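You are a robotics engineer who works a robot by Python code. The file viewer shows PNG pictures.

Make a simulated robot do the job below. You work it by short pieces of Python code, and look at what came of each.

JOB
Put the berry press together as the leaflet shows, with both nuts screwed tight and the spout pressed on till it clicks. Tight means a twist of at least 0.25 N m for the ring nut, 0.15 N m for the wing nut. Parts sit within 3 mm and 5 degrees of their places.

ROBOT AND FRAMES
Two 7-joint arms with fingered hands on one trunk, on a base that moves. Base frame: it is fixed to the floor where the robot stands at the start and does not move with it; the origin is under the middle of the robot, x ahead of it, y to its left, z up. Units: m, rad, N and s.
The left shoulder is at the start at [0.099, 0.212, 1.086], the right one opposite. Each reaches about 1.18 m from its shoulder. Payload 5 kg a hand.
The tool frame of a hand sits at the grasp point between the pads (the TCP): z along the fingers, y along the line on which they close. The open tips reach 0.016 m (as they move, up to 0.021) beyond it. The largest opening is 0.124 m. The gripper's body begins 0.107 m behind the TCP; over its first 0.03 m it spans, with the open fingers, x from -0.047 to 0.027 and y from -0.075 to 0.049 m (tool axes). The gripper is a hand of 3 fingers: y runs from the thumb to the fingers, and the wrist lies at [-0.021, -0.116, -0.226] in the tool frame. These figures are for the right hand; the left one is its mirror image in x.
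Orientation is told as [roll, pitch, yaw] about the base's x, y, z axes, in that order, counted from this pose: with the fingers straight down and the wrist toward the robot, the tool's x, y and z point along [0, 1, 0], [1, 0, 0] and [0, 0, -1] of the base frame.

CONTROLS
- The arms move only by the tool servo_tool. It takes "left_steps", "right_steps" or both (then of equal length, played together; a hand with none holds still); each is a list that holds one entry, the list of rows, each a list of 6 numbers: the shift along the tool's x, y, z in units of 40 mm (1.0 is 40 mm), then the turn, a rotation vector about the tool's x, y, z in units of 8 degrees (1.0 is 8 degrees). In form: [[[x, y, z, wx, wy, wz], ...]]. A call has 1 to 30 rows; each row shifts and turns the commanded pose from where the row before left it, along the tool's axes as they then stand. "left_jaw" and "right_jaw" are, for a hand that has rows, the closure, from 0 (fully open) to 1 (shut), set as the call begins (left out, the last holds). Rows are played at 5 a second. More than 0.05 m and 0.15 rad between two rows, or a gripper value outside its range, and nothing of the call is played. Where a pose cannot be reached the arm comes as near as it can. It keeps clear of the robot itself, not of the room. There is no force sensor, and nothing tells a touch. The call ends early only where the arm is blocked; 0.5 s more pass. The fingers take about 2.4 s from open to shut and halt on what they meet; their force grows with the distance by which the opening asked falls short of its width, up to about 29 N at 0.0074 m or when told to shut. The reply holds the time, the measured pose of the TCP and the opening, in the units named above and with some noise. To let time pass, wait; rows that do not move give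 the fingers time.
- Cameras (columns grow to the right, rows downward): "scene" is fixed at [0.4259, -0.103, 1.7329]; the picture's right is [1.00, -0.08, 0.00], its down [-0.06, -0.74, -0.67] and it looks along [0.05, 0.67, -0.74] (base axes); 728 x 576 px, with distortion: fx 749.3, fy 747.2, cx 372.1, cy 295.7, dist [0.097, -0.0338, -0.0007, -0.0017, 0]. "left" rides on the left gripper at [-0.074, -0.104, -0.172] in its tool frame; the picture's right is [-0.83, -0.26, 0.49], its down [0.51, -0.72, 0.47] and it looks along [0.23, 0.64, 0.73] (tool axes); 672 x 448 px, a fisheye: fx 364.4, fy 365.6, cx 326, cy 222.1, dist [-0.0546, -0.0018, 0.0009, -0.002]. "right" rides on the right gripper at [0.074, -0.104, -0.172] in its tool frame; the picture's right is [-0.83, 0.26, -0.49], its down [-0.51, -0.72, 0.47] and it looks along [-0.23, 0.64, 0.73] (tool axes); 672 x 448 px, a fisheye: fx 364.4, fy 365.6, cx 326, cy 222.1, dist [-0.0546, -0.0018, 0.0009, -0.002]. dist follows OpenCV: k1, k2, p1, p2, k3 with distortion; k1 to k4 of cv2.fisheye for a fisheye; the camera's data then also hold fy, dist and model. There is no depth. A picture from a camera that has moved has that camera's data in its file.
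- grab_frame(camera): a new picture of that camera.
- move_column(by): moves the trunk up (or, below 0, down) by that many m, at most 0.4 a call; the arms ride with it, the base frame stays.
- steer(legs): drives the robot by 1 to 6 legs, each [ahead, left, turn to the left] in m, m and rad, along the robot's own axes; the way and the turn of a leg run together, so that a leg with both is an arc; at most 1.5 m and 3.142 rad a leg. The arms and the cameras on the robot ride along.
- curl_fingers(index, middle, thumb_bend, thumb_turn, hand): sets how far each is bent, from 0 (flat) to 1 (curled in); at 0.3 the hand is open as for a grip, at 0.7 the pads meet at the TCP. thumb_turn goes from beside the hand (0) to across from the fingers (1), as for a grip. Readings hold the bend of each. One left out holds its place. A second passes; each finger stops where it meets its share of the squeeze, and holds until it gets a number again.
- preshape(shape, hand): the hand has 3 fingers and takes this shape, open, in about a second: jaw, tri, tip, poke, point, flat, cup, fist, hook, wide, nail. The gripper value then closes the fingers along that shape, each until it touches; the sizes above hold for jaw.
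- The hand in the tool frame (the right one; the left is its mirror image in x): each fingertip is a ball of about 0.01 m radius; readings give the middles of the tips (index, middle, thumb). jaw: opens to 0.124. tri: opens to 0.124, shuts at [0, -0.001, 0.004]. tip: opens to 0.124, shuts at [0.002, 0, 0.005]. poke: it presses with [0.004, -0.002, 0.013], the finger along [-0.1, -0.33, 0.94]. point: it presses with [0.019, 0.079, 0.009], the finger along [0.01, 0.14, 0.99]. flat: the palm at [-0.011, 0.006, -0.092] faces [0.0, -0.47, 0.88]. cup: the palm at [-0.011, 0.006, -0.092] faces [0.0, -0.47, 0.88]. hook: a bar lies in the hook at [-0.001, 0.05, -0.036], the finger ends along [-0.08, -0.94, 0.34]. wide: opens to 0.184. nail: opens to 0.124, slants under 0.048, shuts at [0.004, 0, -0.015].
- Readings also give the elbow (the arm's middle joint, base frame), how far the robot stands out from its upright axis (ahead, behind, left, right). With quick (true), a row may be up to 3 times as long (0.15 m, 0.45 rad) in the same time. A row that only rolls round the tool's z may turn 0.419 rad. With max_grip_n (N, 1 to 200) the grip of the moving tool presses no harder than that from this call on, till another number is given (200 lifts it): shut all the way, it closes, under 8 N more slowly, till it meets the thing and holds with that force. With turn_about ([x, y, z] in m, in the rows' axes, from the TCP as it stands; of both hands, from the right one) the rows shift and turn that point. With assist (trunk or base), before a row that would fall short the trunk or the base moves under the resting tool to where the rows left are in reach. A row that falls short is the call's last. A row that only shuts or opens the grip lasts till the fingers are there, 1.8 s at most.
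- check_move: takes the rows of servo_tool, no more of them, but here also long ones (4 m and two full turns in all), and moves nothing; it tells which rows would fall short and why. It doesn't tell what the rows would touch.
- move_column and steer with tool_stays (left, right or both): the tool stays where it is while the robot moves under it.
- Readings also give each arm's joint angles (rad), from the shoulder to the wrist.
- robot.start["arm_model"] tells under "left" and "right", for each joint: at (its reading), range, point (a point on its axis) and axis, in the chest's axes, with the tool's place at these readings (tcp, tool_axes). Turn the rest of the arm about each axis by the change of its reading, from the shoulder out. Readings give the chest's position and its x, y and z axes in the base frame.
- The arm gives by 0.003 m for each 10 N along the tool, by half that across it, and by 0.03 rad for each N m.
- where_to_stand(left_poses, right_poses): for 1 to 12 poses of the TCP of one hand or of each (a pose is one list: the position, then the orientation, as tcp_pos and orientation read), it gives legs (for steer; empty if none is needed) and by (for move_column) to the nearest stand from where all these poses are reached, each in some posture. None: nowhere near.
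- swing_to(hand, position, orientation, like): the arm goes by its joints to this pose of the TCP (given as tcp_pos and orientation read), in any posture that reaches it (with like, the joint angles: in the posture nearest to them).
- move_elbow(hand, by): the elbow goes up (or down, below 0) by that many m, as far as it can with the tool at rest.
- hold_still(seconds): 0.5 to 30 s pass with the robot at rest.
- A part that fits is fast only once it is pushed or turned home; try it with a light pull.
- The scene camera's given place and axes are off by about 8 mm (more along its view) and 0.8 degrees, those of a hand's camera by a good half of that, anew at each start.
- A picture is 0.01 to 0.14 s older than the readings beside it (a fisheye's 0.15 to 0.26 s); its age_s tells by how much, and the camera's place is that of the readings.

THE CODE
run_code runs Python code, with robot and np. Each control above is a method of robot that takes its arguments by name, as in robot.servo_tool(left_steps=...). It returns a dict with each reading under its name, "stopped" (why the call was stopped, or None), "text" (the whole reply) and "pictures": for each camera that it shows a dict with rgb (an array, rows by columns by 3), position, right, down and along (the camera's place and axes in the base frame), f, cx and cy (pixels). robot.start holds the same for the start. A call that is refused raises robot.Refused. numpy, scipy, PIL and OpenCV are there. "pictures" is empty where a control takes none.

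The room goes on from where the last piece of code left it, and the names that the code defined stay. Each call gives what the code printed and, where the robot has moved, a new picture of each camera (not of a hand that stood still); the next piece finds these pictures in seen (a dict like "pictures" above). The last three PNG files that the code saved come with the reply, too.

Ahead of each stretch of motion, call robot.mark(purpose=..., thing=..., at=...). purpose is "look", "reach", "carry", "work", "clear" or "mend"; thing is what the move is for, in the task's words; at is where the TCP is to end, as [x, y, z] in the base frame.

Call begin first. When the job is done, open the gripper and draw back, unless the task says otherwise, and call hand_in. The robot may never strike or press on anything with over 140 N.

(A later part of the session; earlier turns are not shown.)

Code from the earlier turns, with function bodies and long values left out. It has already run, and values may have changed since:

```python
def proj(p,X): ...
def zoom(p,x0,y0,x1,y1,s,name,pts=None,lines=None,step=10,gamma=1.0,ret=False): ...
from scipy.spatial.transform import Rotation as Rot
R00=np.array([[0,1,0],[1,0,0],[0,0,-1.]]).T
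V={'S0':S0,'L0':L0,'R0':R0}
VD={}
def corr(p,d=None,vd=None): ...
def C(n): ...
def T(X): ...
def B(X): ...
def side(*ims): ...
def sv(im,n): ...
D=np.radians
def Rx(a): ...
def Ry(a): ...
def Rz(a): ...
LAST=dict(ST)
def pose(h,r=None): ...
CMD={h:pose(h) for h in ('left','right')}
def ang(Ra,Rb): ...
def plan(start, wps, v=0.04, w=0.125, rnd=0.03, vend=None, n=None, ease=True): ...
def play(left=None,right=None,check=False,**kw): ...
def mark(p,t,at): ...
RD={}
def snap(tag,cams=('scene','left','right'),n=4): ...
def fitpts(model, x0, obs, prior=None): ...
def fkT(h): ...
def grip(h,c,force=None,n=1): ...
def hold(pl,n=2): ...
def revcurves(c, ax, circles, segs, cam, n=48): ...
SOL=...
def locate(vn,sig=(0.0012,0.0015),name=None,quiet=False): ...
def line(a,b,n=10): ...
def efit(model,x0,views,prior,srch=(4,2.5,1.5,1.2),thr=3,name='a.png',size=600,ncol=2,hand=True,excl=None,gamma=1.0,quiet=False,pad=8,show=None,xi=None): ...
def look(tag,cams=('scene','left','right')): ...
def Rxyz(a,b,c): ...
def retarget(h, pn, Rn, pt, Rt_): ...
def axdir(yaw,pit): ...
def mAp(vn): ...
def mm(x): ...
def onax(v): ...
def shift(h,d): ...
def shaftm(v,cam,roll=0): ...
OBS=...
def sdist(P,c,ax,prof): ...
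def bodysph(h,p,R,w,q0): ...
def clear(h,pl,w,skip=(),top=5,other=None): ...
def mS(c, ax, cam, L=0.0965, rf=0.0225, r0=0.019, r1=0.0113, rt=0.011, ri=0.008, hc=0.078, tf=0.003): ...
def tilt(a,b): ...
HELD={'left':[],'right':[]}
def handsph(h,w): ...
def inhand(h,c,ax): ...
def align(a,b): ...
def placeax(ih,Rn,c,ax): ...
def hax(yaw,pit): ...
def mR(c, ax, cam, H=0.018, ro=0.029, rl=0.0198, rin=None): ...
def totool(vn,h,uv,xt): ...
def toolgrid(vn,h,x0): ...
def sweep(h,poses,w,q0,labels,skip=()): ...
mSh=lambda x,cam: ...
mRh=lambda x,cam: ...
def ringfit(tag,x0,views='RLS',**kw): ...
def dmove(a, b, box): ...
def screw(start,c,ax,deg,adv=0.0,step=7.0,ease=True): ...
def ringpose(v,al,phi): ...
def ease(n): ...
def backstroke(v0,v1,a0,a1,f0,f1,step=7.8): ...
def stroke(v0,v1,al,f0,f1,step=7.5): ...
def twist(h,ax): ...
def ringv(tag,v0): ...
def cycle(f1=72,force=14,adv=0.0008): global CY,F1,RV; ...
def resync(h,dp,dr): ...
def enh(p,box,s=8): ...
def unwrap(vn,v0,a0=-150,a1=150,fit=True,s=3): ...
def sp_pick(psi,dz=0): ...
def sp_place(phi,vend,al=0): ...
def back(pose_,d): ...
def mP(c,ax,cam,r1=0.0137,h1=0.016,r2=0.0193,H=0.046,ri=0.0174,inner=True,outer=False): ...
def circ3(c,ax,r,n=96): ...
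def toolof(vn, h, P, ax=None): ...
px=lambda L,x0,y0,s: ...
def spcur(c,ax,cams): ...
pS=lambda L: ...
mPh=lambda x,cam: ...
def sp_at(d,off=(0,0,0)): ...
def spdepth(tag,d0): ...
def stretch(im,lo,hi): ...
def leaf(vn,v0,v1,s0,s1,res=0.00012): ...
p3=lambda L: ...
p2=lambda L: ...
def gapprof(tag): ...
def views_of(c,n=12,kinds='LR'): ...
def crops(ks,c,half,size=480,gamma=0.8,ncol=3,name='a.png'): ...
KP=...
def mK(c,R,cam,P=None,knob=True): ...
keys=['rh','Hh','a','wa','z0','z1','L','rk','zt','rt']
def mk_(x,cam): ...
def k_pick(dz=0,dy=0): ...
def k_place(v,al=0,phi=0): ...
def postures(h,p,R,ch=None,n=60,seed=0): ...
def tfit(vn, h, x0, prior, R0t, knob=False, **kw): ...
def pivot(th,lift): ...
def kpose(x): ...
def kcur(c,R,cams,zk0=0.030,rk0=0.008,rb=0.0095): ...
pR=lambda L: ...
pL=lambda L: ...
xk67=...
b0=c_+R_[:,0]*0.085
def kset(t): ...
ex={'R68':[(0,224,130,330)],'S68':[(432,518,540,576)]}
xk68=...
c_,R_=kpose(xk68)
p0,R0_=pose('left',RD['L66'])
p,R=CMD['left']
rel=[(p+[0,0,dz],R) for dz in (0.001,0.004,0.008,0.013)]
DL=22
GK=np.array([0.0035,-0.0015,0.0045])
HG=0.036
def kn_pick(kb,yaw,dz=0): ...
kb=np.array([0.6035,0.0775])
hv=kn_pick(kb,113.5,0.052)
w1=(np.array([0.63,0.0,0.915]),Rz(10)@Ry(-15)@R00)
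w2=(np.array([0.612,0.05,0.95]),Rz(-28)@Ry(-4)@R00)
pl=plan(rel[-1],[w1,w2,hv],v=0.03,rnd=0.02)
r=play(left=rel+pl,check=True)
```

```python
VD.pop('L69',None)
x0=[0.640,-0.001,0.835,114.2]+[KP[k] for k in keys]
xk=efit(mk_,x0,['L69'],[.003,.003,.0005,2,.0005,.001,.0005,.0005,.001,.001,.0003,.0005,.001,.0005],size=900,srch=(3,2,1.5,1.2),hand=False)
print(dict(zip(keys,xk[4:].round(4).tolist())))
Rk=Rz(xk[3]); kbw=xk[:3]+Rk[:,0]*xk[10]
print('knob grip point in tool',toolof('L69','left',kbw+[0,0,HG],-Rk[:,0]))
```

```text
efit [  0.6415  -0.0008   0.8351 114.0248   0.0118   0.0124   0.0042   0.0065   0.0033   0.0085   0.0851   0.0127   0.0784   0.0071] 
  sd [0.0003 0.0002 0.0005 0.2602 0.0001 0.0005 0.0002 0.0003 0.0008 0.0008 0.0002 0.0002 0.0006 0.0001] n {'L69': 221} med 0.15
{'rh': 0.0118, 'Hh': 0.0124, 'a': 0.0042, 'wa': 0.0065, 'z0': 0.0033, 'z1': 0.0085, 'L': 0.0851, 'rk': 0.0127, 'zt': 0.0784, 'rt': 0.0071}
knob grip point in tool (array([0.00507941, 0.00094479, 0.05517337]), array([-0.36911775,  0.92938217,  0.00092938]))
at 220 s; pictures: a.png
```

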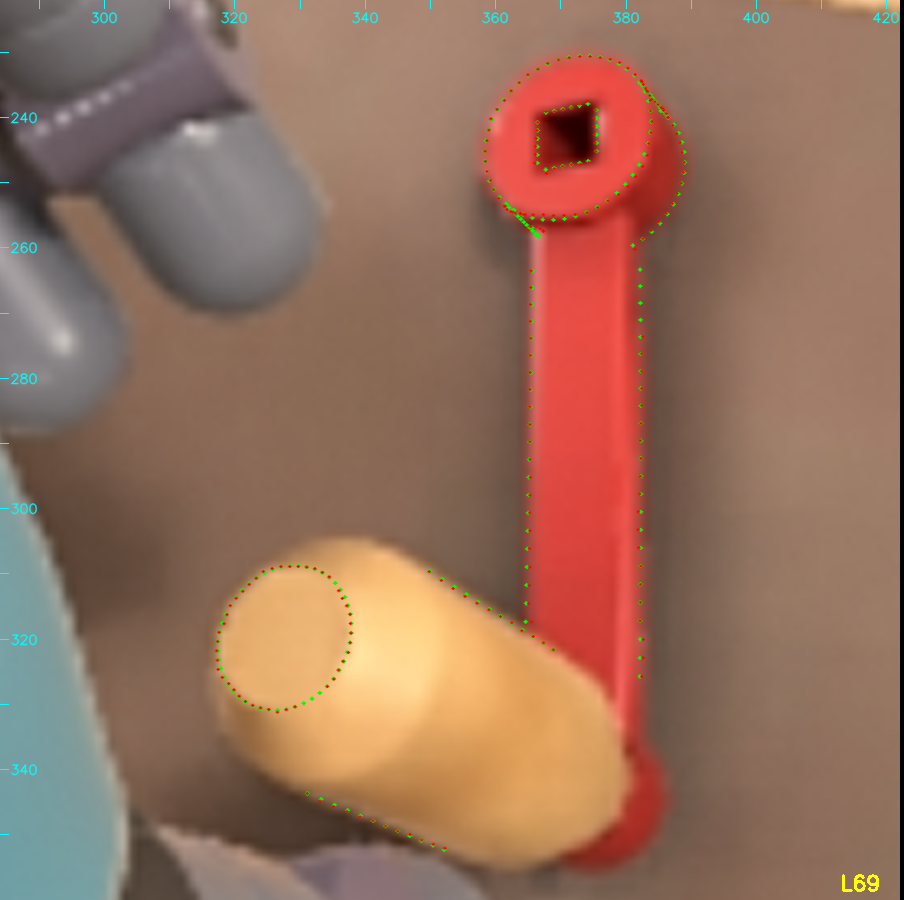

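```python
KP.update(rh=0.0118,Hh=0.0122,a=0.0042,wa=0.0065,z0=0.0033,z1=0.0087,L=0.085,rk=0.0127,zt=0.0782,rt=0.0071)
p,R=CMD['left']; kw_=p+R@np.array([0.0051,0.0009,0.0552])+[0,0,0.002]; HG=0.038
gp=(kw_-R@np.array([0.003,-0.0015,0.0045]),R)
mark('reach','crank',gp[0])
play(left=hold(plan(CMD['left'],[(gp[0]+[0,0,0.035],R),gp],v=0.018,rnd=0.01),1),left_jaw=0.62)
snap('70a',('left',))
grip('left',1.0,18)
snap('70',('left',))
RKT=lambda dl:Rz(dl)@np.array([[0,-1.,0],[-1,0,0],[0,0,-1]])
print(RKT(22)[:,0],np.linalg.det(RKT(22)))
def kin(vn,x0,prior=(.003,.003,.003,4,4,4),**kw):
    # crank in the left tool frame: x[:3] knob axis point at grip height, x[3:] small turns about the tool's axes
    VD.pop(vn,None); p0,R0_=pose('left',RD[vn])
    def P_(x): Rt=Rxyz(*x[3:6])@RKT(DL); return x[:3]-Rt@[0.085,0,HG],Rt
    x=efit(lambda x,cam:mK(p0+R0_@P_(x)[0],R0_@P_(x)[1],cam),x0,[vn],prior,**kw); print('  hub in tool',P_(x)[0].round(4)); return x,P_(x)
xi,IK_=kin('L70',[0.003,-0.0015,0.0045,0,0,0],srch=(4,3,1.5,1.2),size=800)
```

```text
left t= 221.1 p [0.6072 0.0746 0.8786] rpy [  0.     0.   -44.31] w 0.0481 q [ 1.92  0.37 -1.83  1.95  0.8  -0.96  1.09] elb [0.52 0.6  1.21]
   err mm [ 1.9  0.8 -0. ] deg [ 0.   -0.    0.19]
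left t= 223.0 p [0.6074 0.0736 0.8794] rpy [  0.    -0.06 -44.31] w 0.0145 q [ 1.92  0.37 -1.83  1.95  0.8  -0.96  1.09] elb [0.52 0.6  1.21]
   err mm [ 2.1 -0.1  0.8] deg [-0.04 -0.04  0.19]
   tips [[-0.0093, 0.0164, 0.005], [0.0161, 0.0136, 0.0051], [0.0006, -0.0216, 0.0037]] bend [0.65, 0.67, 0.63, 1.0] fk err [ 1.8 -0.4  1.2]
[ 0.37460659 -0.92718385  0.        ] 0.9999999999999999
efit [ 0.0005 -0.0029  0.0048  1.5552 -3.7206 -4.7399] 
  sd [0.0008 0.0015 0.0021 0.602  0.5913 0.3794] n {'L70': 64} med 0.27
  hub in tool [-0.0273  0.0774  0.0428]
at 223 s; pictures: scene, left, a.png
```

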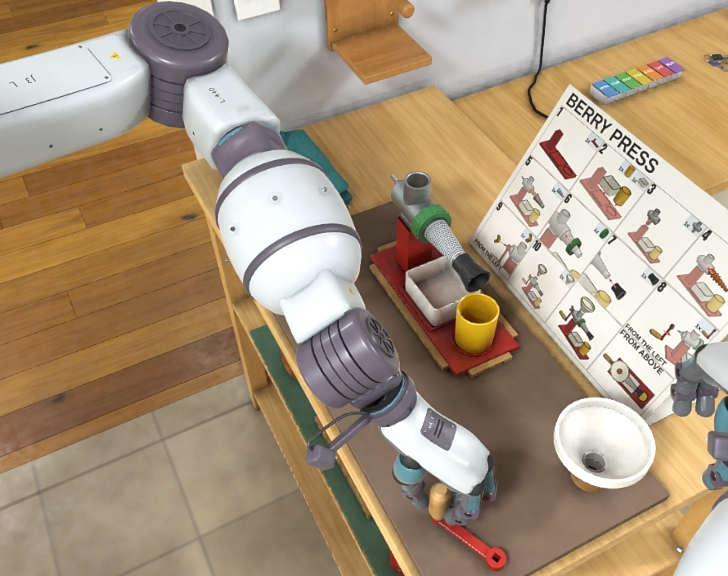

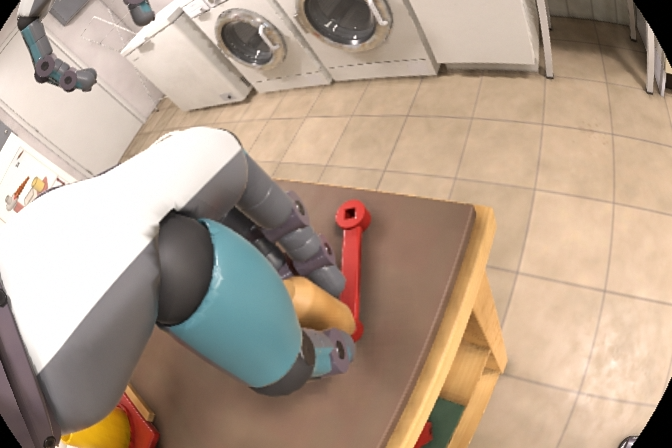

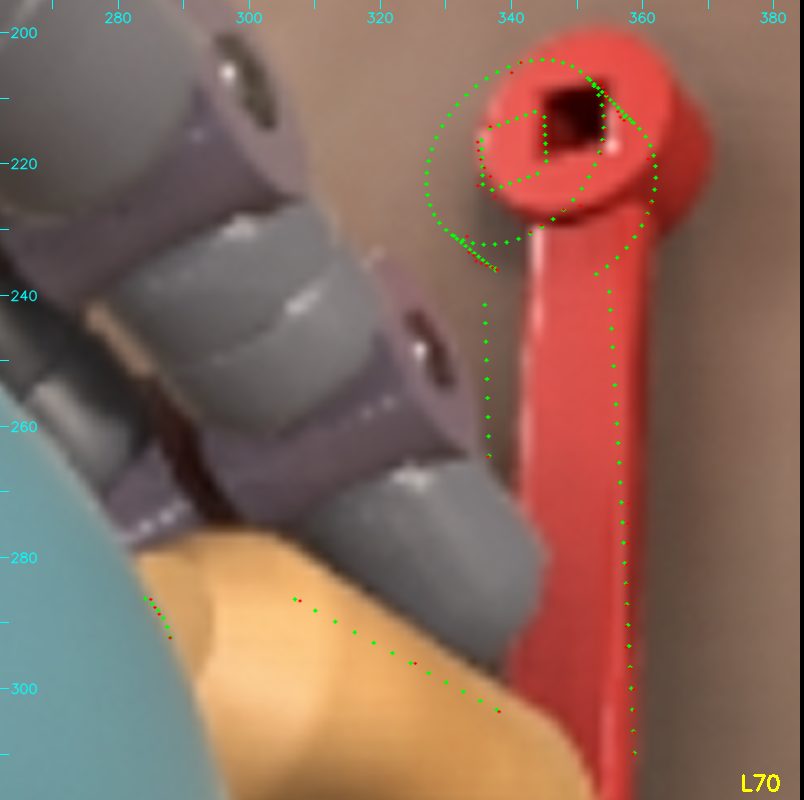

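```python
def mK(c,R,cam,P=None,knob=True):
    P=P or KP; c=np.array(c,float); z=R[:,2]; cl=R.T@(cam-c); W=lambda L:[c+l@R.T for l in L]
    cur=revcurves(c,z,[(0,P['rh']),(P['Hh'],P['rh'])],[(0,P['rh'],P['Hh'],P['rh']+1e-6)],cam)
    a=P['a']; hz=P['Hh'] if cl[2]>0 else 0
    if cl[2]>P['Hh']+0.02 or cl[2]<-0.02: cur+=W([line((-a,s*a,hz),(a,s*a,hz),6) for s in (-1,1)]+[line((s*a,-a,hz),(s*a,a,hz),6) for s in (-1,1)])
    sy=1 if cl[1]>0 else -1; zt,zb=(P['z1'],P['z0']) if cl[2]>0 else (P['z0'],P['z1'])
    cur+=W([line((0.014,-sy*P['wa'],zt),(P['L']-0.012,-sy*P['wa'],zt),24),line((0.014,sy*P['wa'],zb),(P['L']-0.012,sy*P['wa'],zb),24)])
    k=c+R[:,0]*P['L']
    if knob:
        cur+=revcurves(k,z,[(P['zt'],P['rt']),(0,P['rb'])],[(P['zk0']+0.003,P['rk'],0.048,P['rk']+1e-6),(0.048,P['rk'],P['zk1']-0.002,P['rk']+1e-6)],cam,n=32)
    sol=[(c,z,[(0,P['rh']),(P['Hh'],P['rh'])]),(k,z,[(0,P['rb']),(P['Hh'],P['rb']),(P['zk0'],P['rk']),(P['zk1'],P['rk']),(P['zt'],P['rt'])])]
    zm=(P['z0']+P['z1'])/2; hh=(P['z1']-P['z0'])/2
    for y in (-P['wa']+hh,0,P['wa']-hh): sol.append((c+R@[0,y,zm],R[:,0],[(0.011,hh),(P['L'],hh)]))
    return cur,sol
def kP(x): Rt=Rxyz(*x[3:6])@RKT(DL); return x[:3]-Rt@[0.085,0,HG],Rt
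def kinit(vn,x0,hole,sil,top=None):
    VD.pop(vn,None); p0,R0_=pose('left',RD[vn]); cam=T(C(vn)['position'])
    def m(x):
        c,R=kP(x); c=p0+R0_@c; R=R0_@R; d=kcur(c,R,{'L':cam},0.026,0.010,0.009); d['h']=(c+R[:,2]*KP['Hh'])[None]; return d
    return fitpts(m,x0,[(vn,'h',[hole]),(vn,'Lk',sil)]+([(vn,'kt',top)] if top else []),[.001,.001,.001,4,4,4])
def kin(vn,x0,prior=(.002,.002,.002,3,3,3),**kw):
    VD.pop(vn,None); p0,R0_=pose('left',RD[vn]); kw.setdefault('hand',False)
    kw.setdefault('excl',{vn:[(0,325,400,448),(0,0,283,448),(280,305,300,330),(280,0,318,274)]})
    x=efit(lambda x,cam:mK(p0+R0_@kP(x)[0],R0_@kP(x)[1],cam),x0,[vn],prior,**kw); print('  hub in tool',kP(x)[0].round(4)); return x
xi=kinit('L70',[0.003,-0.002,0.0045,0,0,0],(349.6,212.7),[(308,279),(320,287),(335,297)],[(294.5,289),(290,281)])
xi=kin('L70',xi,srch=(2,1.5,1.2),size=900)
```

```text
fit [-0.0006 -0.0005  0.005  -0.0567  0.1439  1.6464] sd [0.0005 0.0006 0.0008 0.3655 0.6732 0.5932] rms 0.58
efit [-0.0006 -0.0006  0.0051  0.0074  0.1543  1.4536] 
  sd [0.0005 0.0008 0.0011 0.1937 0.3005 0.2531] n {'L70': 166} med 0.12
  hub in tool [-0.0344  0.0774  0.0432]
at 223 s; pictures: a.png
```

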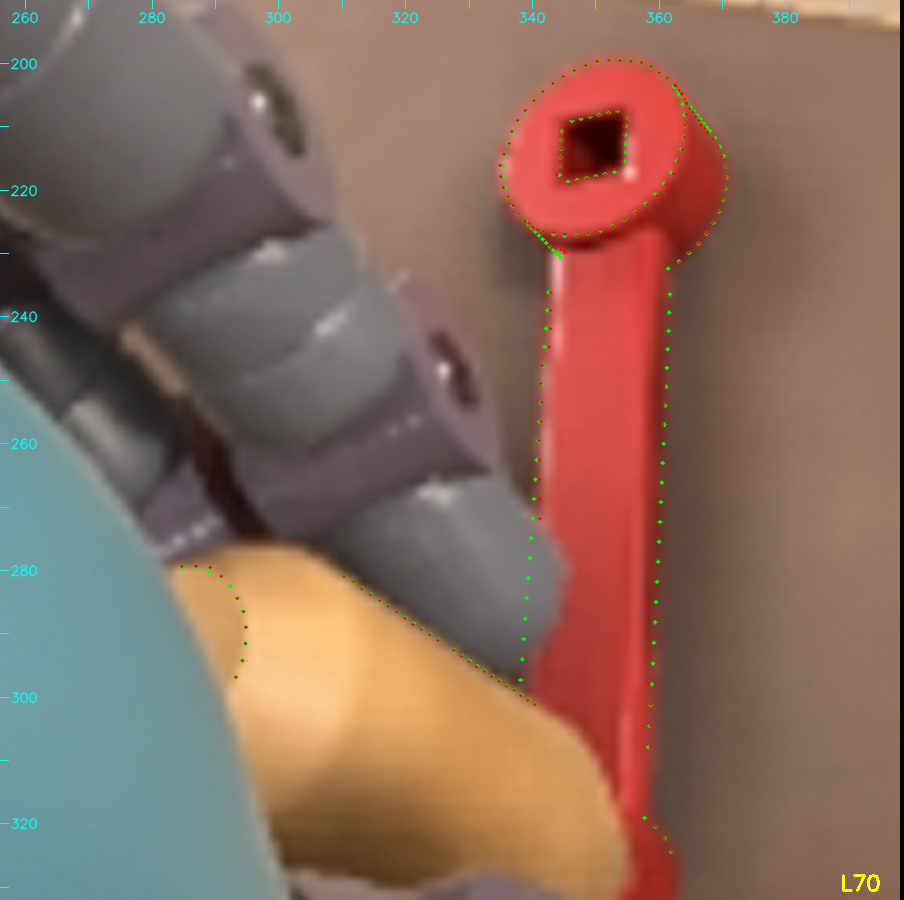

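```python
KI=kP(xi)
def kR(th=0): return Rz(-0.5)@Ry(-th)@np.array([[-1.,0,0],[0,0,1],[0,1,0]])     # th: knob lowered from level toward hanging
print(kR(90).round(2))
def k_at(v,th=0,off=(0,0,0)):
    R=kR(th)@KI[1].T; return (onax(v)+np.array(off)/1000-R@KI[0],R)
OBS.pop('knob',None); OBS['nut']=(np.array([0.688,0.60,0.834]),np.array([0,0,1.]),[(0,0.02),(0.02,0.02)])
HELD['left']=[(KI[0]+KI[1]@np.array(q),r_) for q,r_ in (((0,0,0.006),0.0135),((0.03,0,0.006),0.008),((0.06,0,0.006),0.008),((0.085,0,0.006),0.012))]
p0=CMD['left']; tg=k_at(0.556); print(tg[0].round(3))
def slerpR(Ra,Rb,t): return Ra@Rot.from_rotvec(Rot.from_matrix(Ra.T@Rb).as_rotvec()*t).as_matrix()
print('turn',np.degrees(ang(p0[1],tg[1])))
w1=(p0[0]+[0,0.005,0.05],p0[1]); w2=(np.array([0.62,0.33,0.995]),slerpR(p0[1],tg[1],0.5)); w3=(np.array([0.655,0.585,0.985]),slerpR(p0[1],tg[1],0.95))
pl=plan(p0,[w1,w2,w3,tg],v=[0.025,0.04,0.04,0.02],rnd=0.025)
clear('left',pl,0.016,top=8)
r=play(left=pl,check=True)
```

```text
[[-0.   -1.    0.01]
 [ 0.    0.01  1.  ]
 [-1.    0.    0.  ]]
[0.711 0.6   0.971]
turn 108.0892344328061
  row 16 ik err 0.021
  row 17 ik err 0.006
clear(21 rows): ['stud 3mm held@19', 'table 7mm held@0', 'wall 11mm wrist@20', 'hous 30mm held@18', 'neck 38mm held@15', 'ring 39mm held@14', 'sieve 49mm held@13', 'shirt 56mm middle@20'] joint margin 0.0 j 5
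every row is in reach
left fingertips at the last pose, as now bent (base frame): [[0.44, 0.832, 0.972], [0.429, 0.827, 0.95], [0.404, 0.818, 0.979]]
at 223 s; pictures: scene
```

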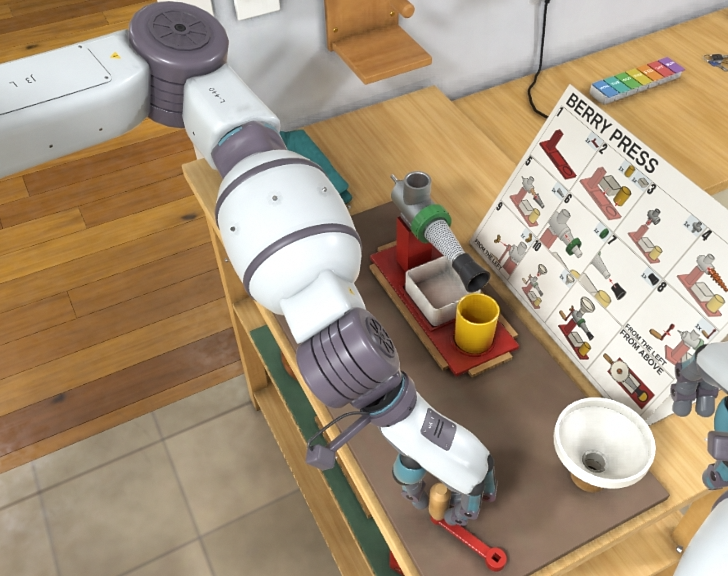

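```python
print([(float(a),b,c,d) for a,b,c,d in views_of(np.array([0.58,0.90,1.0]),14)])
def wl(vw=0.90,u0=0.575): return [line((u0,vw,0.83),(u0,vw,1.3),30),line((u0,vw,0.83),(1.0,vw,0.83),30),line((u0,vw,1.0),(0.85,vw,1.0),30)]
ims=[]
for k in ['S64','R48b','R51','L0']:
    p=C(k); ims.append(zoom(V[k],0,0,672,448,1,0,ret=True,step=50,lines=[proj(p,B(l)) for l in wl()]))
sv(np.vstack([side(*ims[:2]),side(*ims[2:])]),'a.png')
```

```text
[(0.635, 'R50', (45, 390), 15), (0.648, 'R51', (65, 388), 14), (0.668, 'R43', (83, 376), 12), (0.669, 'R48', (92, 372), 11), (0.669, 'R48b', (92, 372), 11), (0.672, 'R46', (94, 369), 11), (0.672, 'R47', (94, 371), 11), (0.674, 'R44', (93, 370), 11), (0.674, 'R45', (95, 371), 11), (0.812, 'R26', (72, 418), 6), (0.812, 'R27', (72, 419), 6)]
at 223 s; pictures: a.png
```

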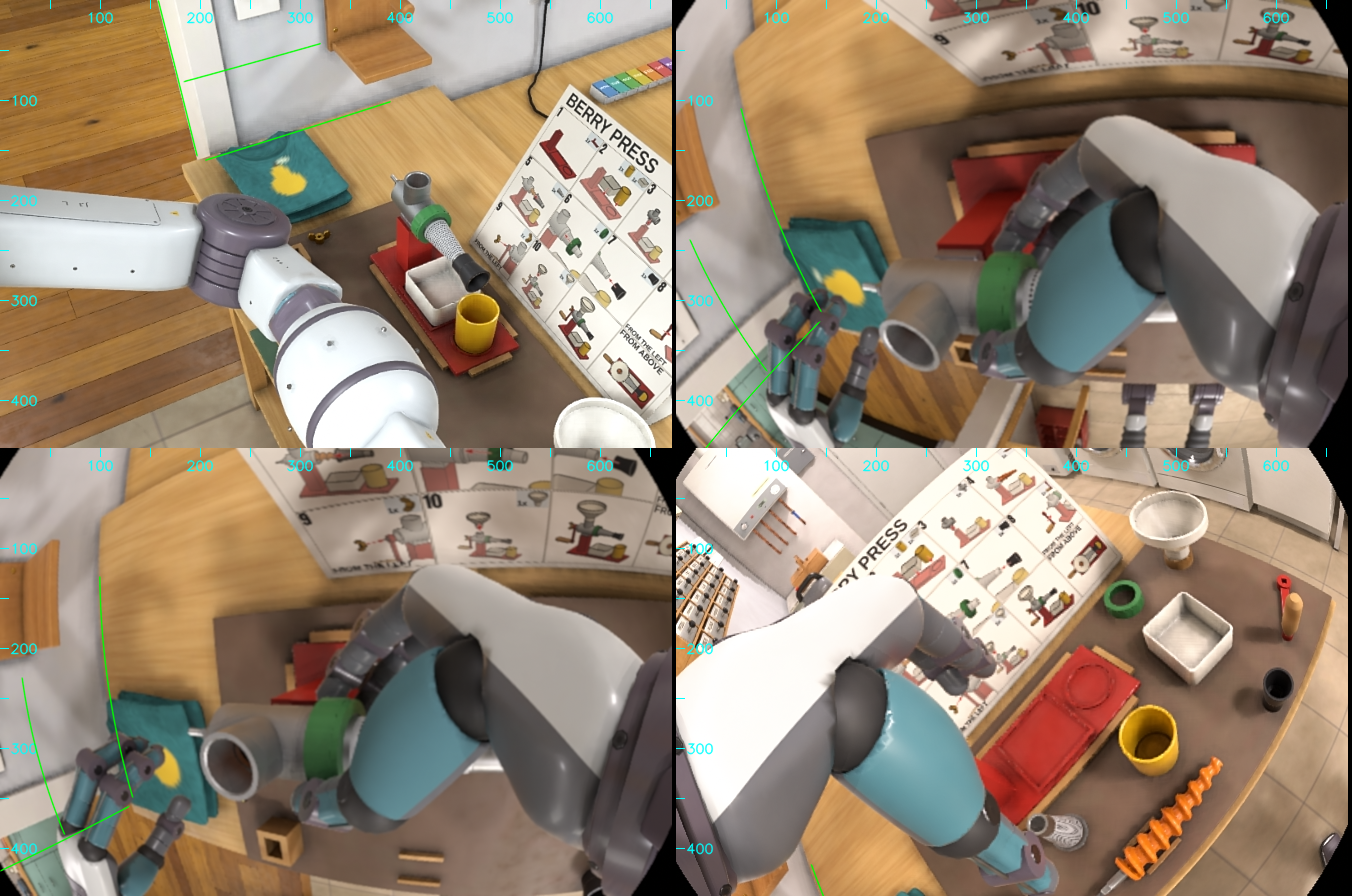

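```python
tg=k_at(0.556,0,(-20,0,0))
w2=(np.array([0.615,0.33,0.995]),slerpR(p0[1],tg[1],0.5)); w3=(np.array([0.645,0.58,0.985]),slerpR(p0[1],tg[1],0.95))
pl=plan(p0,[w1,w2,w3,tg],v=[0.025,0.04,0.04,0.02],rnd=0.025)
clear('left',pl,0.016,top=6)
r=play(left=pl,check=True)
if 'every row' in r['text']:
    mark('carry','crank',tg[0])
    play(left=hold(pl,2))
    print(LAST['left_fingertips'],((fkT('left')[0]-CMD['left'][0])*1000).round(1))
    look('71')
    sv(zoom(V['L71'],260,130,420,340,4.5,0,ret=True),'b.png')
```

```text
row 15 ik err 0.017
  row 16 ik err 0.016
clear(20 rows): ['table 7mm held@0', 'stud 11mm held@19', 'wall 11mm wrist@19', 'hous 34mm held@17', 'neck 46mm held@14', 'ring 47mm held@13'] joint margin 0.0 j 5
every row is in reach
left fingertips at the last pose, as now bent (base frame): [[0.421, 0.824, 0.972], [0.41, 0.819, 0.95], [0.385, 0.81, 0.979]]
left t= 228.1 p [0.6914 0.5995 0.97  ] rpy [-90.3   23.55  -0.25] w 0.0143 q [ 0.84  1.26 -0.71  1.63  2.76 -0.68  0.22] elb [0.16 0.91 1.12]
   err mm [ 0.2 -0.3 -1. ] deg [-0.13  0.1   0.3 ]
[[-0.0093, 0.0164, 0.005], [0.0164, 0.0134, 0.0051], [-0.0004, -0.0198, 0.0024]] [ 1.4 -0.5 -1.7]
L71 pts 20 edges 258 shift(table) mm [-1.2 -1.9 -1.2] rot mrad [ 2.9 -0.5 -0.2] med 0.42
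R71 pts 28 edges 152 shift(table) mm [-0.6  0.4 -1.3] rot mrad [ 0.9  4.6 -0.8] med 0.27
at 228 s; pictures: scene, left, b.png
```

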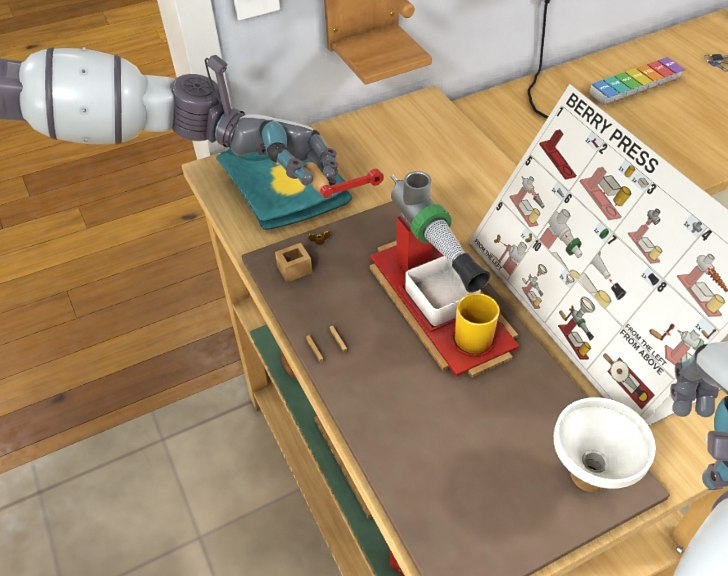

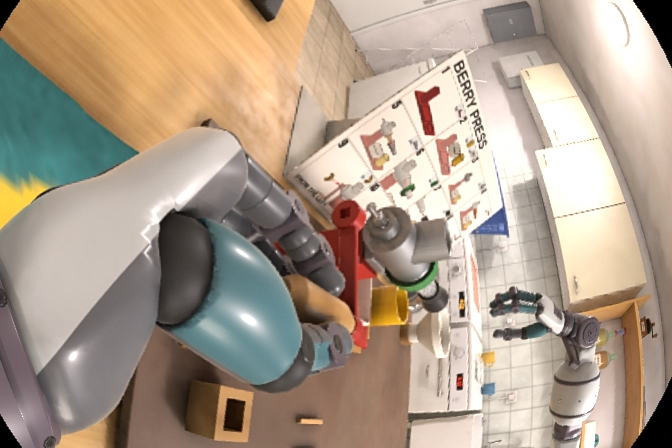

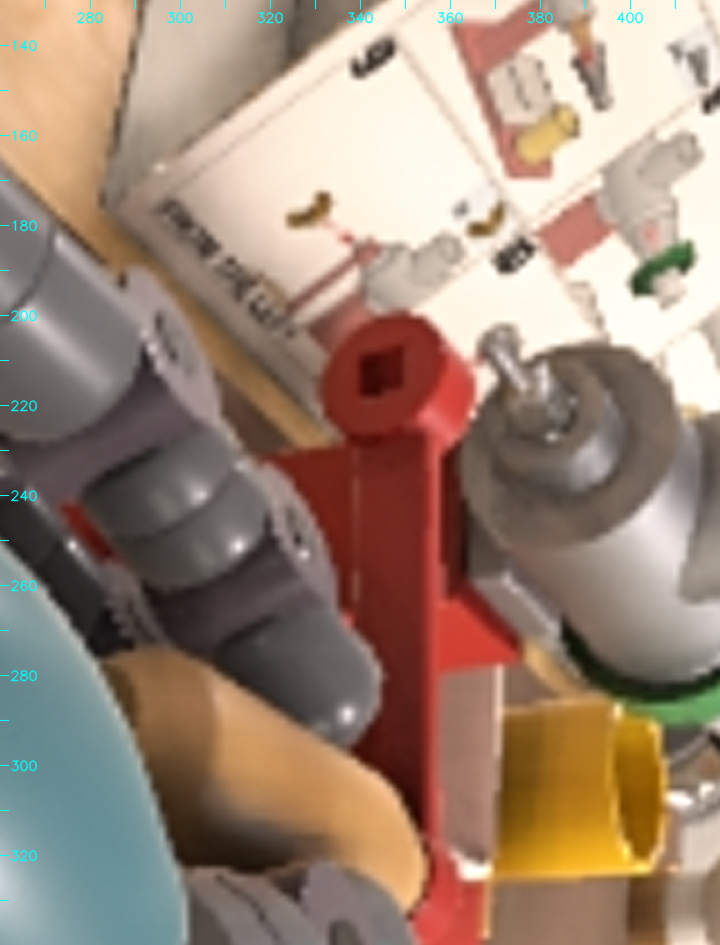

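```python
sv(side(zoom(V['L71'],325,190,405,260,10,0,ret=True,gamma=0.8),zoom(V['S71'],355,155,415,205,11,0,ret=True)),'a.png')
ims=[zoom(V[k],358,175,408,220,9,0,ret=True,gamma=1.2) for k in ('L52','L63')]+[zoom(V['L71'],362,196,394,232,11,0,ret=True,gamma=0.8)]
sv(side(*ims),'b.png')
print([(float(a),b,c,d) for a,b,c,d in views_of(onax(0.527),40)])
```

```text
[(0.15, 'R7', (143, 20), 31), (0.163, 'R6', (134, 56), 36), (0.228, 'R22', (122, 172), 52), (0.228, 'R23', (123, 173), 52), (0.229, 'R10', (27, 35), 31), (0.236, 'R21', (99, 158), 50), (0.261, 'L20', (385, 196), 22), (0.261, 'L21', (385, 196), 22), (0.261, 'L22', (385, 196), 22), (0.261, 'L23', (383, 197), 22), (0.261, 'L26', (385, 197), 22), (0.261, 'L27', (385, 197), 22), (0.261, 'L29', (385, 196), 22), (0.261, 'L30', (385, 196), 22), (0.261, 'L31', (385, 196), 22), (0.261, 'L32', (385, 196), 22), (0.261, 'L34', (385, 196), 22), (0.261, 'L35', (385, 196), 22), (0.261, 'L36', (385, 196), 22), (0.261, 'L37', (385, 196), 22), (0.261, 'L38', (385, 196), 22), (0.261, 'L39', (385, 196), 22), (0.261, 'L40', (385, 196), 22), (0.261, 'L41', (385, 196), 22), (0.261, 'L43', (385, 196), 22), (0.261, 'L44', (385, 196), 22), (0.261, 'L44a', (385, 196), 22), (0.261, 'L45', (385, 196), 22), (0.261, 'L45a', (385, 196), 22), (0.261, 'L46', (385, 196), 22), (0.261, 'L46a', (385, 196), 22), (0.261, 'L47', (385, 196), 22), (0.261, 'L47a', (385, 196), 22), (0.261, 'L48', (385, 196), 22), (0.261, 'L48a', (385, 196), 22), (0.261, 'L49', (385, 196), 22), (0.261, 'L49a', (385, 196), 22), (0.261, 'L55', (386, 195), 22), (0.261, 'L56', (386, 195), 22), (0.261, 'L57', (386, 195), 22)]
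at 228 s; pictures: a.png, b.png
```

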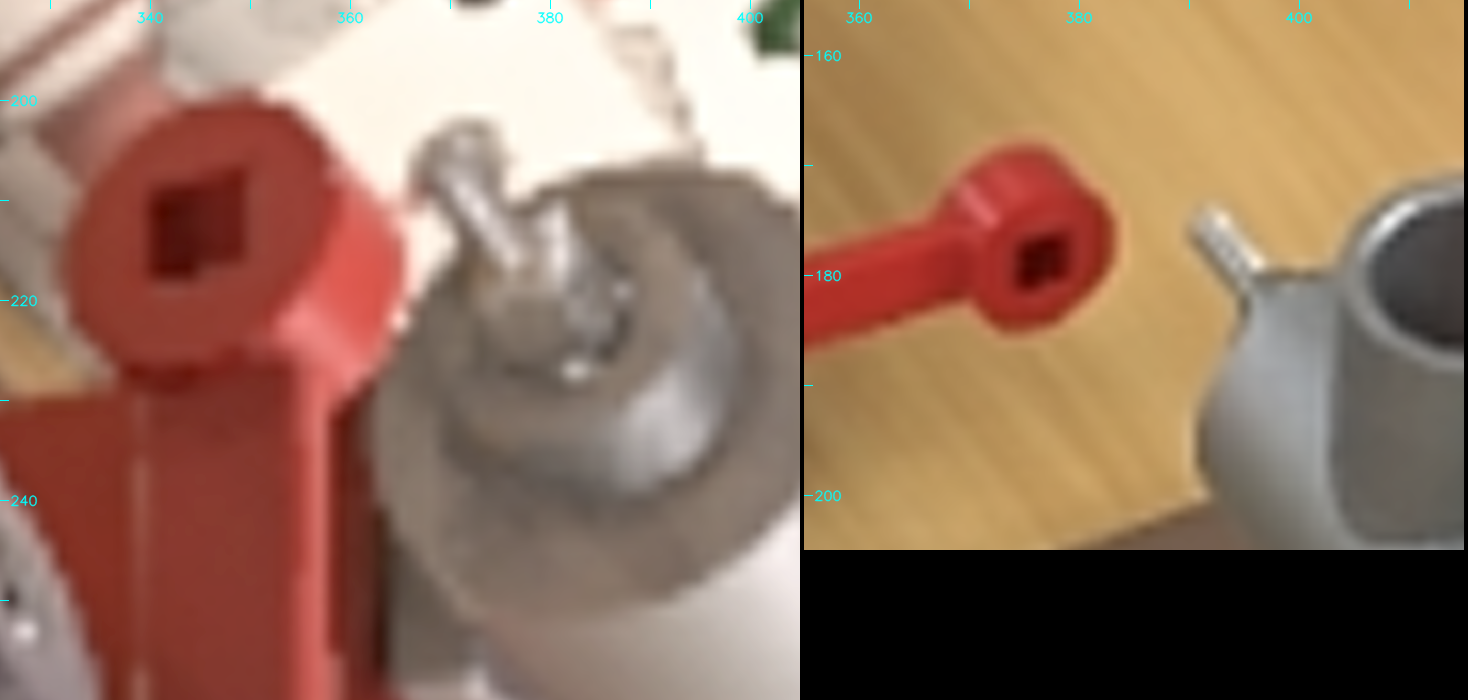

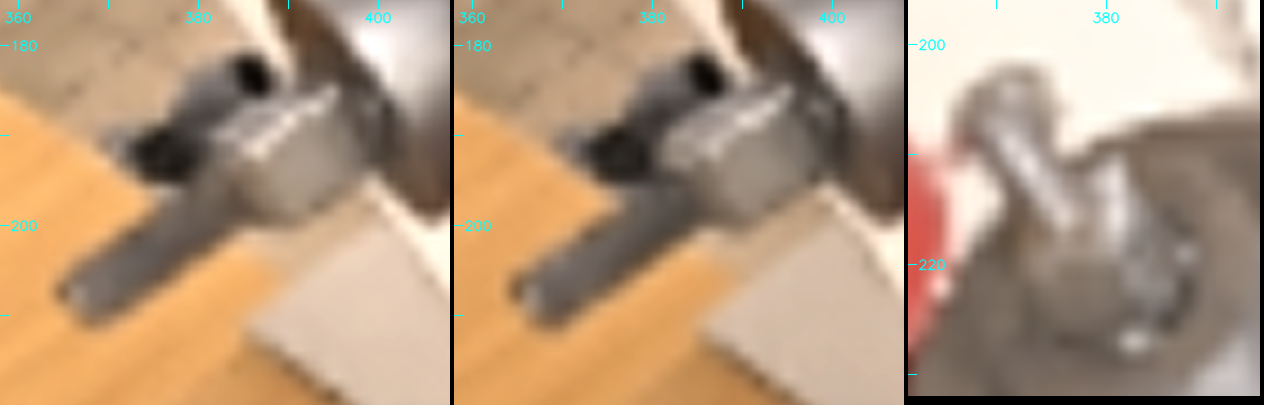

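```python
def mQ(x,cam,boss=True):
    # x: du, v of square's end, dz, roll, yaw, pitch, a, stud r, stud length, gap to boss face
    ax=axdir(-0.5+x[4],x[5]); c=onax(x[1])+[x[0],0,x[2]]; R=align(np.array([0,1.,0]),ax)@Ry(x[3]); a=x[6]; cl=R.T@(cam-c)
    cur=revcurves(c,ax,[(x[8],x[7]-0.0003)],[(0.001,x[7],x[8]-0.001,x[7]+1e-6)],cam,n=20)
    sq=[line((i*a,-0.009,j*a),(i*a,0,j*a),8) for i in(-1,1) for j in(-1,1)]+[line((-a,0,j*a),(a,0,j*a),6) for j in (-1,1)]+[line((j*a,0,-a),(j*a,0,a),6) for j in (-1,1)]
    cur+=[c+k@R.T for k in sq]
    sol=[(c,ax,[(-0.012,a),(0,a),(1e-4,x[7]),(x[8],x[7])]),SOL['hous']]
    for i in (-1,1):
        for j in (-1,1): sol.append((c+R@[i*a*0.55,0,j*a*0.55],ax,[(-0.012,a*0.45+4e-4),(3e-4,a*0.45+4e-4)]))
    if boss: cur+=revcurves(c,ax,[(-x[9],0.0115),(-x[9]-0.012,0.0235)],[(-x[9]-0.011,0.0115,-x[9],0.011501)],cam)
    return cur,sol
q0_=[0,0.5275,0,0,0,0,0.0038,0.0026,0.0165,0.0115]
pr=[.002,.002,.002,8,0.7,0.7,.0004,.0004,.001,.001]
for vs in (['L52'],['L63'],['R22','R23'],['L71','S71']):
    xq=efit(mQ,q0_,vs,pr,srch=(2.5,1.5,1.2),hand=False,thr=4,name=None)
xq=efit(mQ,q0_,['L71','S71','L63'],pr,srch=(2.5,1.5,1.2),hand=False,thr=4,size=480,ncol=3,show=['L71','S71','L63','R22'],excl={'L71':[(0,0,365,448)]})
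```

```text
efit [-0.0001  0.528  -0.      4.8848 -0.1074  0.3146  0.0041  0.0027  0.017   0.0117] 
  sd [0.0013 0.0003 0.0005 2.6197 0.4049 0.3058 0.0001 0.0001 0.0003 0.0003] n {'L52': 174} med 0.15
efit [ 0.0002  0.5287  0.0017 -8.208   0.0485  0.1633  0.0038  0.0026  0.0167  0.0117] 
  sd [0.0013 0.0004 0.0006 2.9333 0.4065 0.3189 0.0001 0.0002 0.0004 0.0003] n {'L63': 166} med 0.19
efit [-0.0005  0.5274  0.0002 -5.5684  0.0966  0.0994  0.0039  0.0023  0.0162  0.0112] 
  sd [0.0009 0.0008 0.0015 2.4303 0.4049 0.5071 0.0002 0.0001 0.0005 0.0005] n {'R22': 95, 'R23': 100} med 0.18
efit [-0.0001  0.5276 -0.0003 -6.0058  0.1767  0.1825  0.0037  0.0032  0.0161  0.0112] 
  sd [0.0003 0.0005 0.0002 3.3537 0.4682 0.4174 0.0002 0.0002 0.0006 0.0006] n {'L71': 150, 'S71': 64} med 0.29
efit [ 0.0004  0.5279  0.0012 -4.7593  0.1057  0.181   0.004   0.0023  0.0172  0.0111] 
  sd [0.0002 0.0003 0.0001 2.5676 0.3426 0.3087 0.0001 0.0001 0.0003 0.0003] n {'L71': 122, 'S71': 75, 'L63': 155} med 0.34
at 228 s; pictures: a.png
```

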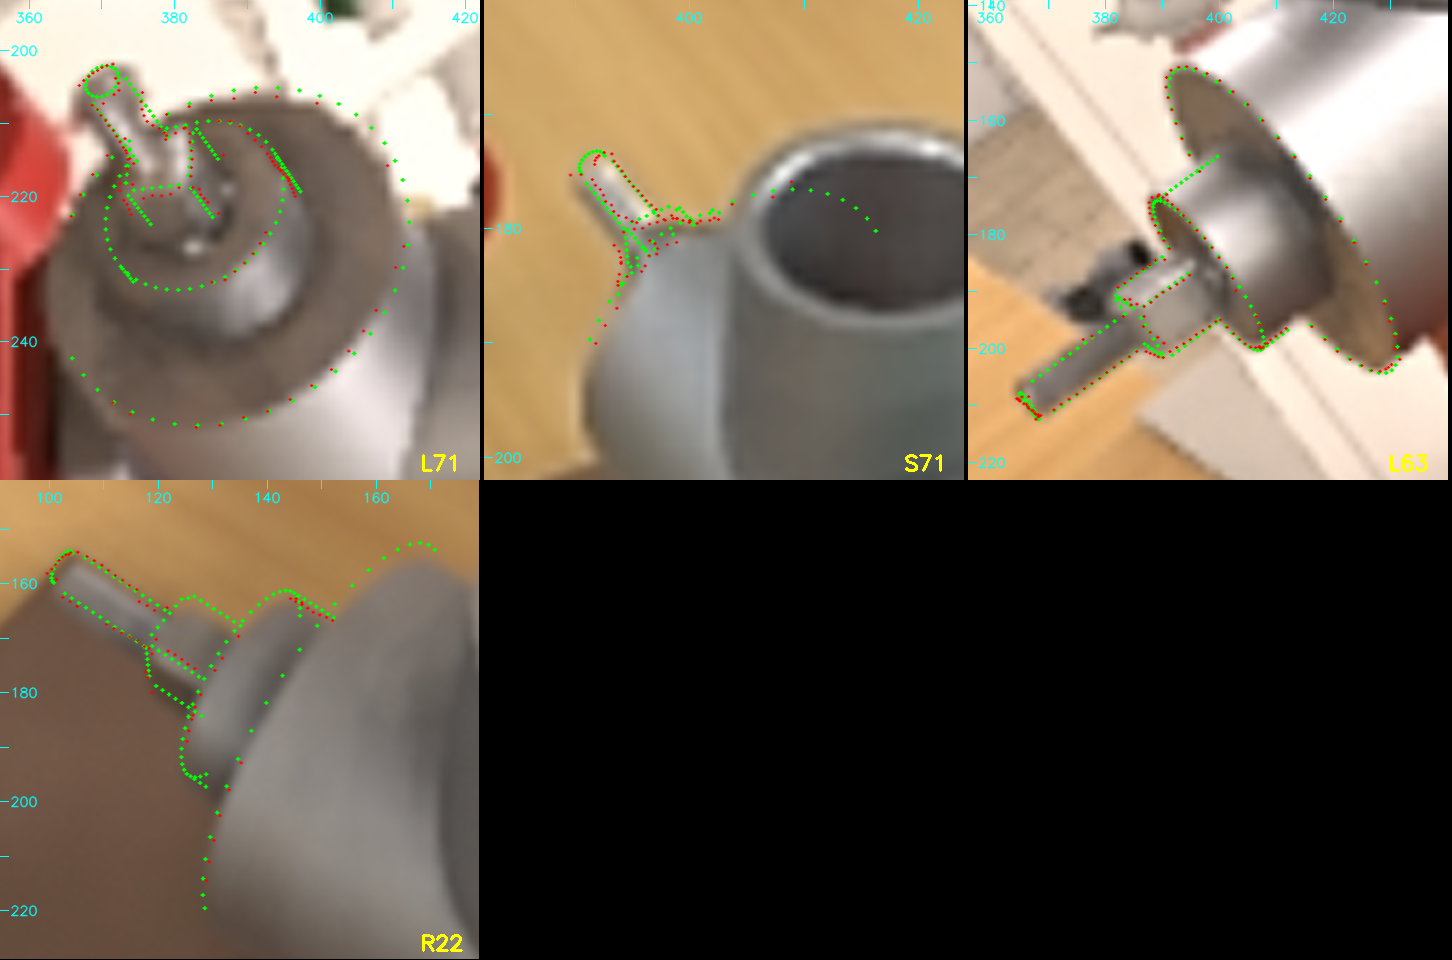

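```python
locate('L63')
xq=efit(mQ,[0,0.5277,0,1.5,0,0,0.0039,0.0027,0.0165,0.0115],['L71','S71'],[.002,.002,.002,0,0.3,0.3,0,.0002,.0005,.0005],srch=(2,1.5,1.2),hand=False,thr=4,name='b.png',excl={'L71':[(0,0,365,448)]})
xq2=efit(mQ,[0,0.5277,0,1.5,0,0,0.0039,0.0027,0.0165,0.0115],['L63','S71'],[.002,.002,.002,5,0.3,0.3,0,.0002,.0005,.0005],srch=(2,1.5,1.2),hand=False,thr=4,name=None)
def kW(x): return np.array(x[:3]),Rxyz(*x[3:6])@kR(0)
def kfit(tag,x0,views='LS',srch=(4,2.5,1.5,1.2),extra=(),ex=None,**kw):
    e={'L'+tag:[(0,322,400,448),(0,0,283,448),(280,305,300,330),(280,0,318,272),(325,255,345,296)],'S'+tag:[(0,0,330,178)]}
    for k,v in (ex or {}).items(): e[k]=e.get(k,[])+v
    return efit(lambda x,cam:(lambda cs:(cs[0],cs[1]+list(extra)))(mK(*kW(x),cam)),x0,[k+tag for k in views],[.003,.003,.003,3,3,3],srch=srch,hand=False,excl=e,**kw)
xw=kfit('71',np.r_[onax(0.556)+[-0.02,0,-0.003],0,0,0],size=700)
c_,R_=kW(xw); print('hub rel. axis mm',((c_-onax(c_[1]))*1000).round(1),'in tool',toolof('L71','left',c_))
```

```text
L63 pts 15 edges 309 shift(table) mm [ 1.2  1.3 -2.5] rot mrad [ 1.6  1.8 -1.8] med 0.56
efit [-0.      0.5275 -0.0003  1.5     0.0961  0.0404  0.0039  0.003   0.0163  0.0112] 
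  sd [0.0002 0.0004 0.0002 0.2677 0.268  0.0001 0.0004 0.0004] n {'L71': 135, 'S71': 63} med 0.3
efit [ 0.0017  0.528  -0.0009 -3.4571  0.0021  0.1001  0.0039  0.0026  0.0165  0.0121] 
  sd [0.0004 0.0002 0.0002 3.0063 0.2553 0.2258 0.0001 0.0003 0.0002] n {'L63': 164, 'S71': 54} med 0.21
efit [ 0.7736  0.5522  0.968  -3.0191  0.73   -2.4521] 
  sd [0.0002 0.0002 0.0002 0.4293 0.3148 0.2208] n {'L71': 89, 'S71': 195} med 0.27
hub rel. axis mm [-21.9   0.   -3.8] in tool [-0.03213117  0.07631422  0.04565175]
at 228 s; pictures: b.png, a.png
```

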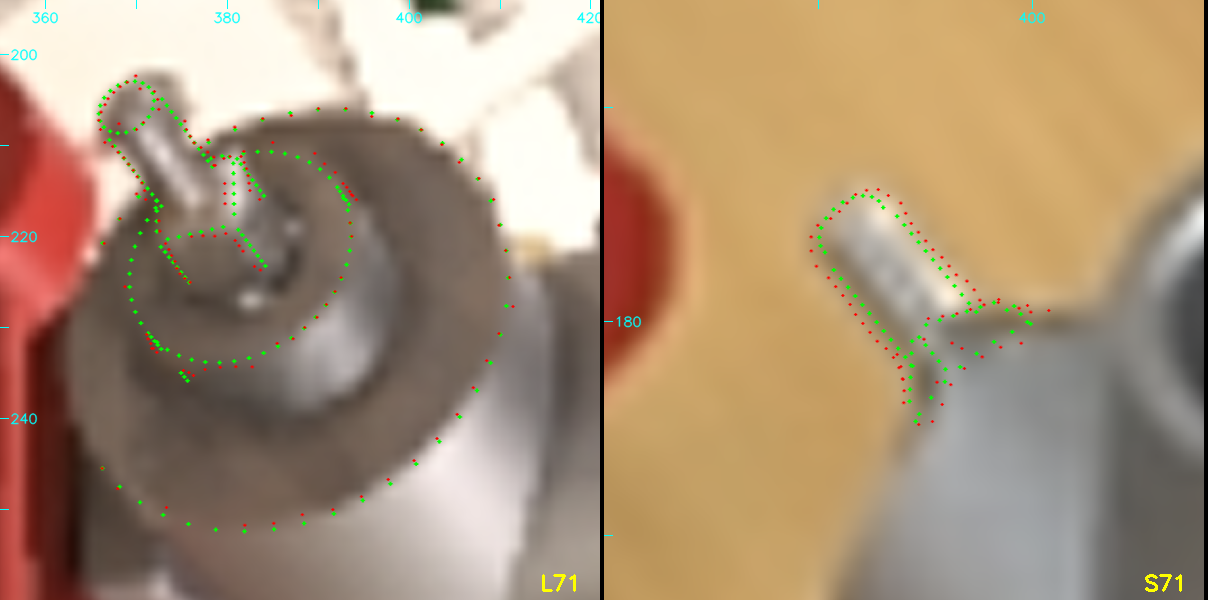

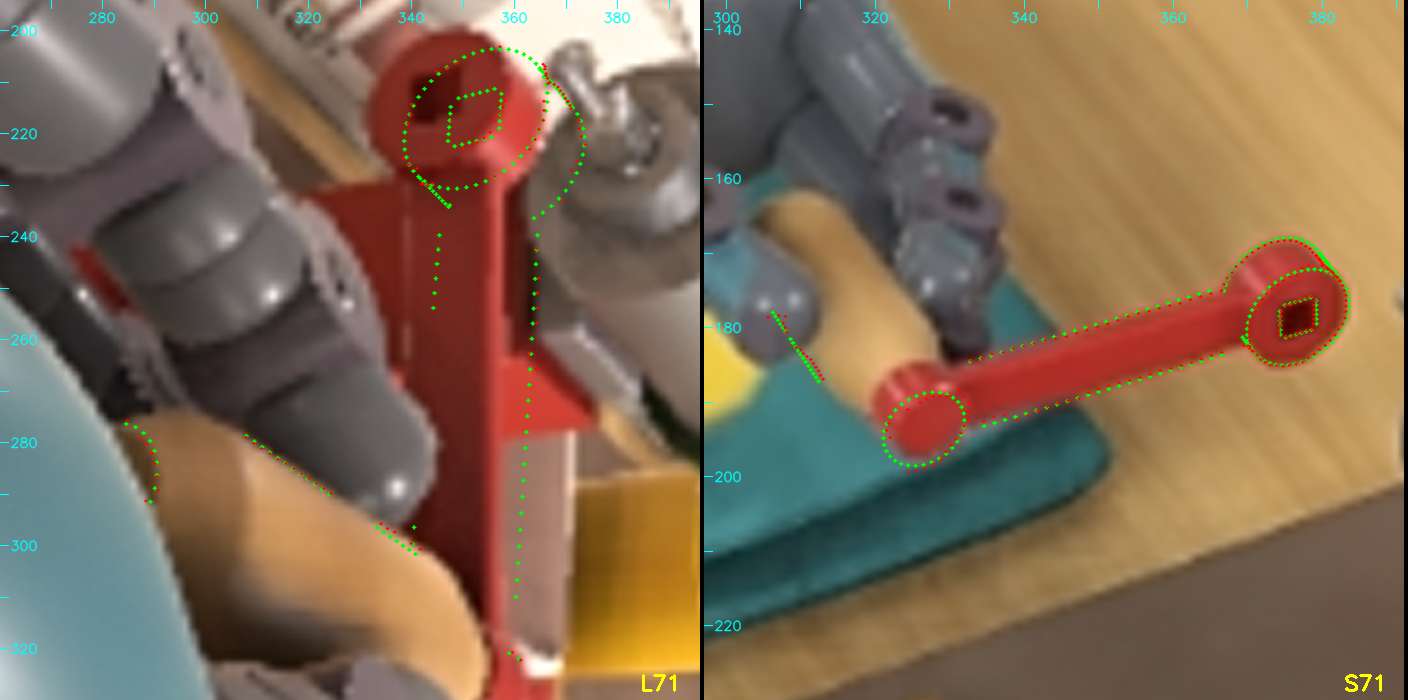

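```python
def kW0(tag,x0,holeL,holeS,bossS,sil=((308,278),(320,285.5),(335,295.5))):
    cam=T(C('L'+tag)['position'])
    def m(x):
        c,R=kW(x); d=kcur(c,R,{'L':cam},0.026,0.010,0.009); d['h']=(c+R[:,2]*KP['Hh'])[None]; d['h0']=c[None]; d['b0']=(c+R[:,0]*0.085)[None]; return d
    return fitpts(m,x0,[('L'+tag,'h',[holeL]),('S'+tag,'h0',[holeS]),('S'+tag,'b0',[bossS]),('L'+tag,'Lk',sil)],[.01,.01,.01,3,3,3])
xw=kW0('71',np.r_[onax(0.556)+[-0.02,0,-0.003],0,0,0],(344.7,212.5),(376.6,178.5),(326.8,193.7))
xw=kfit('71',xw,srch=(2,1.5,1.2),size=700)
c_,R_=kW(xw); print('hub rel. axis mm',((c_-onax(c_[1]))*1000).round(1),'in tool',toolof('L71','left',c_))
print(np.round(toolof('L71','left',c_+R_@[0.085,0,HG],R_[:,2]),4))
```

```text
fit [ 0.7757  0.5572  0.9636 -0.261   2.8187  0.0085] sd [0.0004 0.0007 0.0004 1.3545 0.6784 1.1065] rms 0.3
efit [ 0.7759  0.5567  0.9635 -1.7625  3.1892  0.0777] 
  sd [0.0001 0.0002 0.0001 0.3717 0.2761 0.1781] n {'L71': 156, 'S71': 200} med 0.19
hub rel. axis mm [-19.7   0.   -8.3] in tool [-0.0289868   0.08013418  0.04117713]
[[ 0.0014  0.001   0.0026]
 [ 0.0224  0.0162 -0.9996]]
at 228 s; pictures: a.png
```

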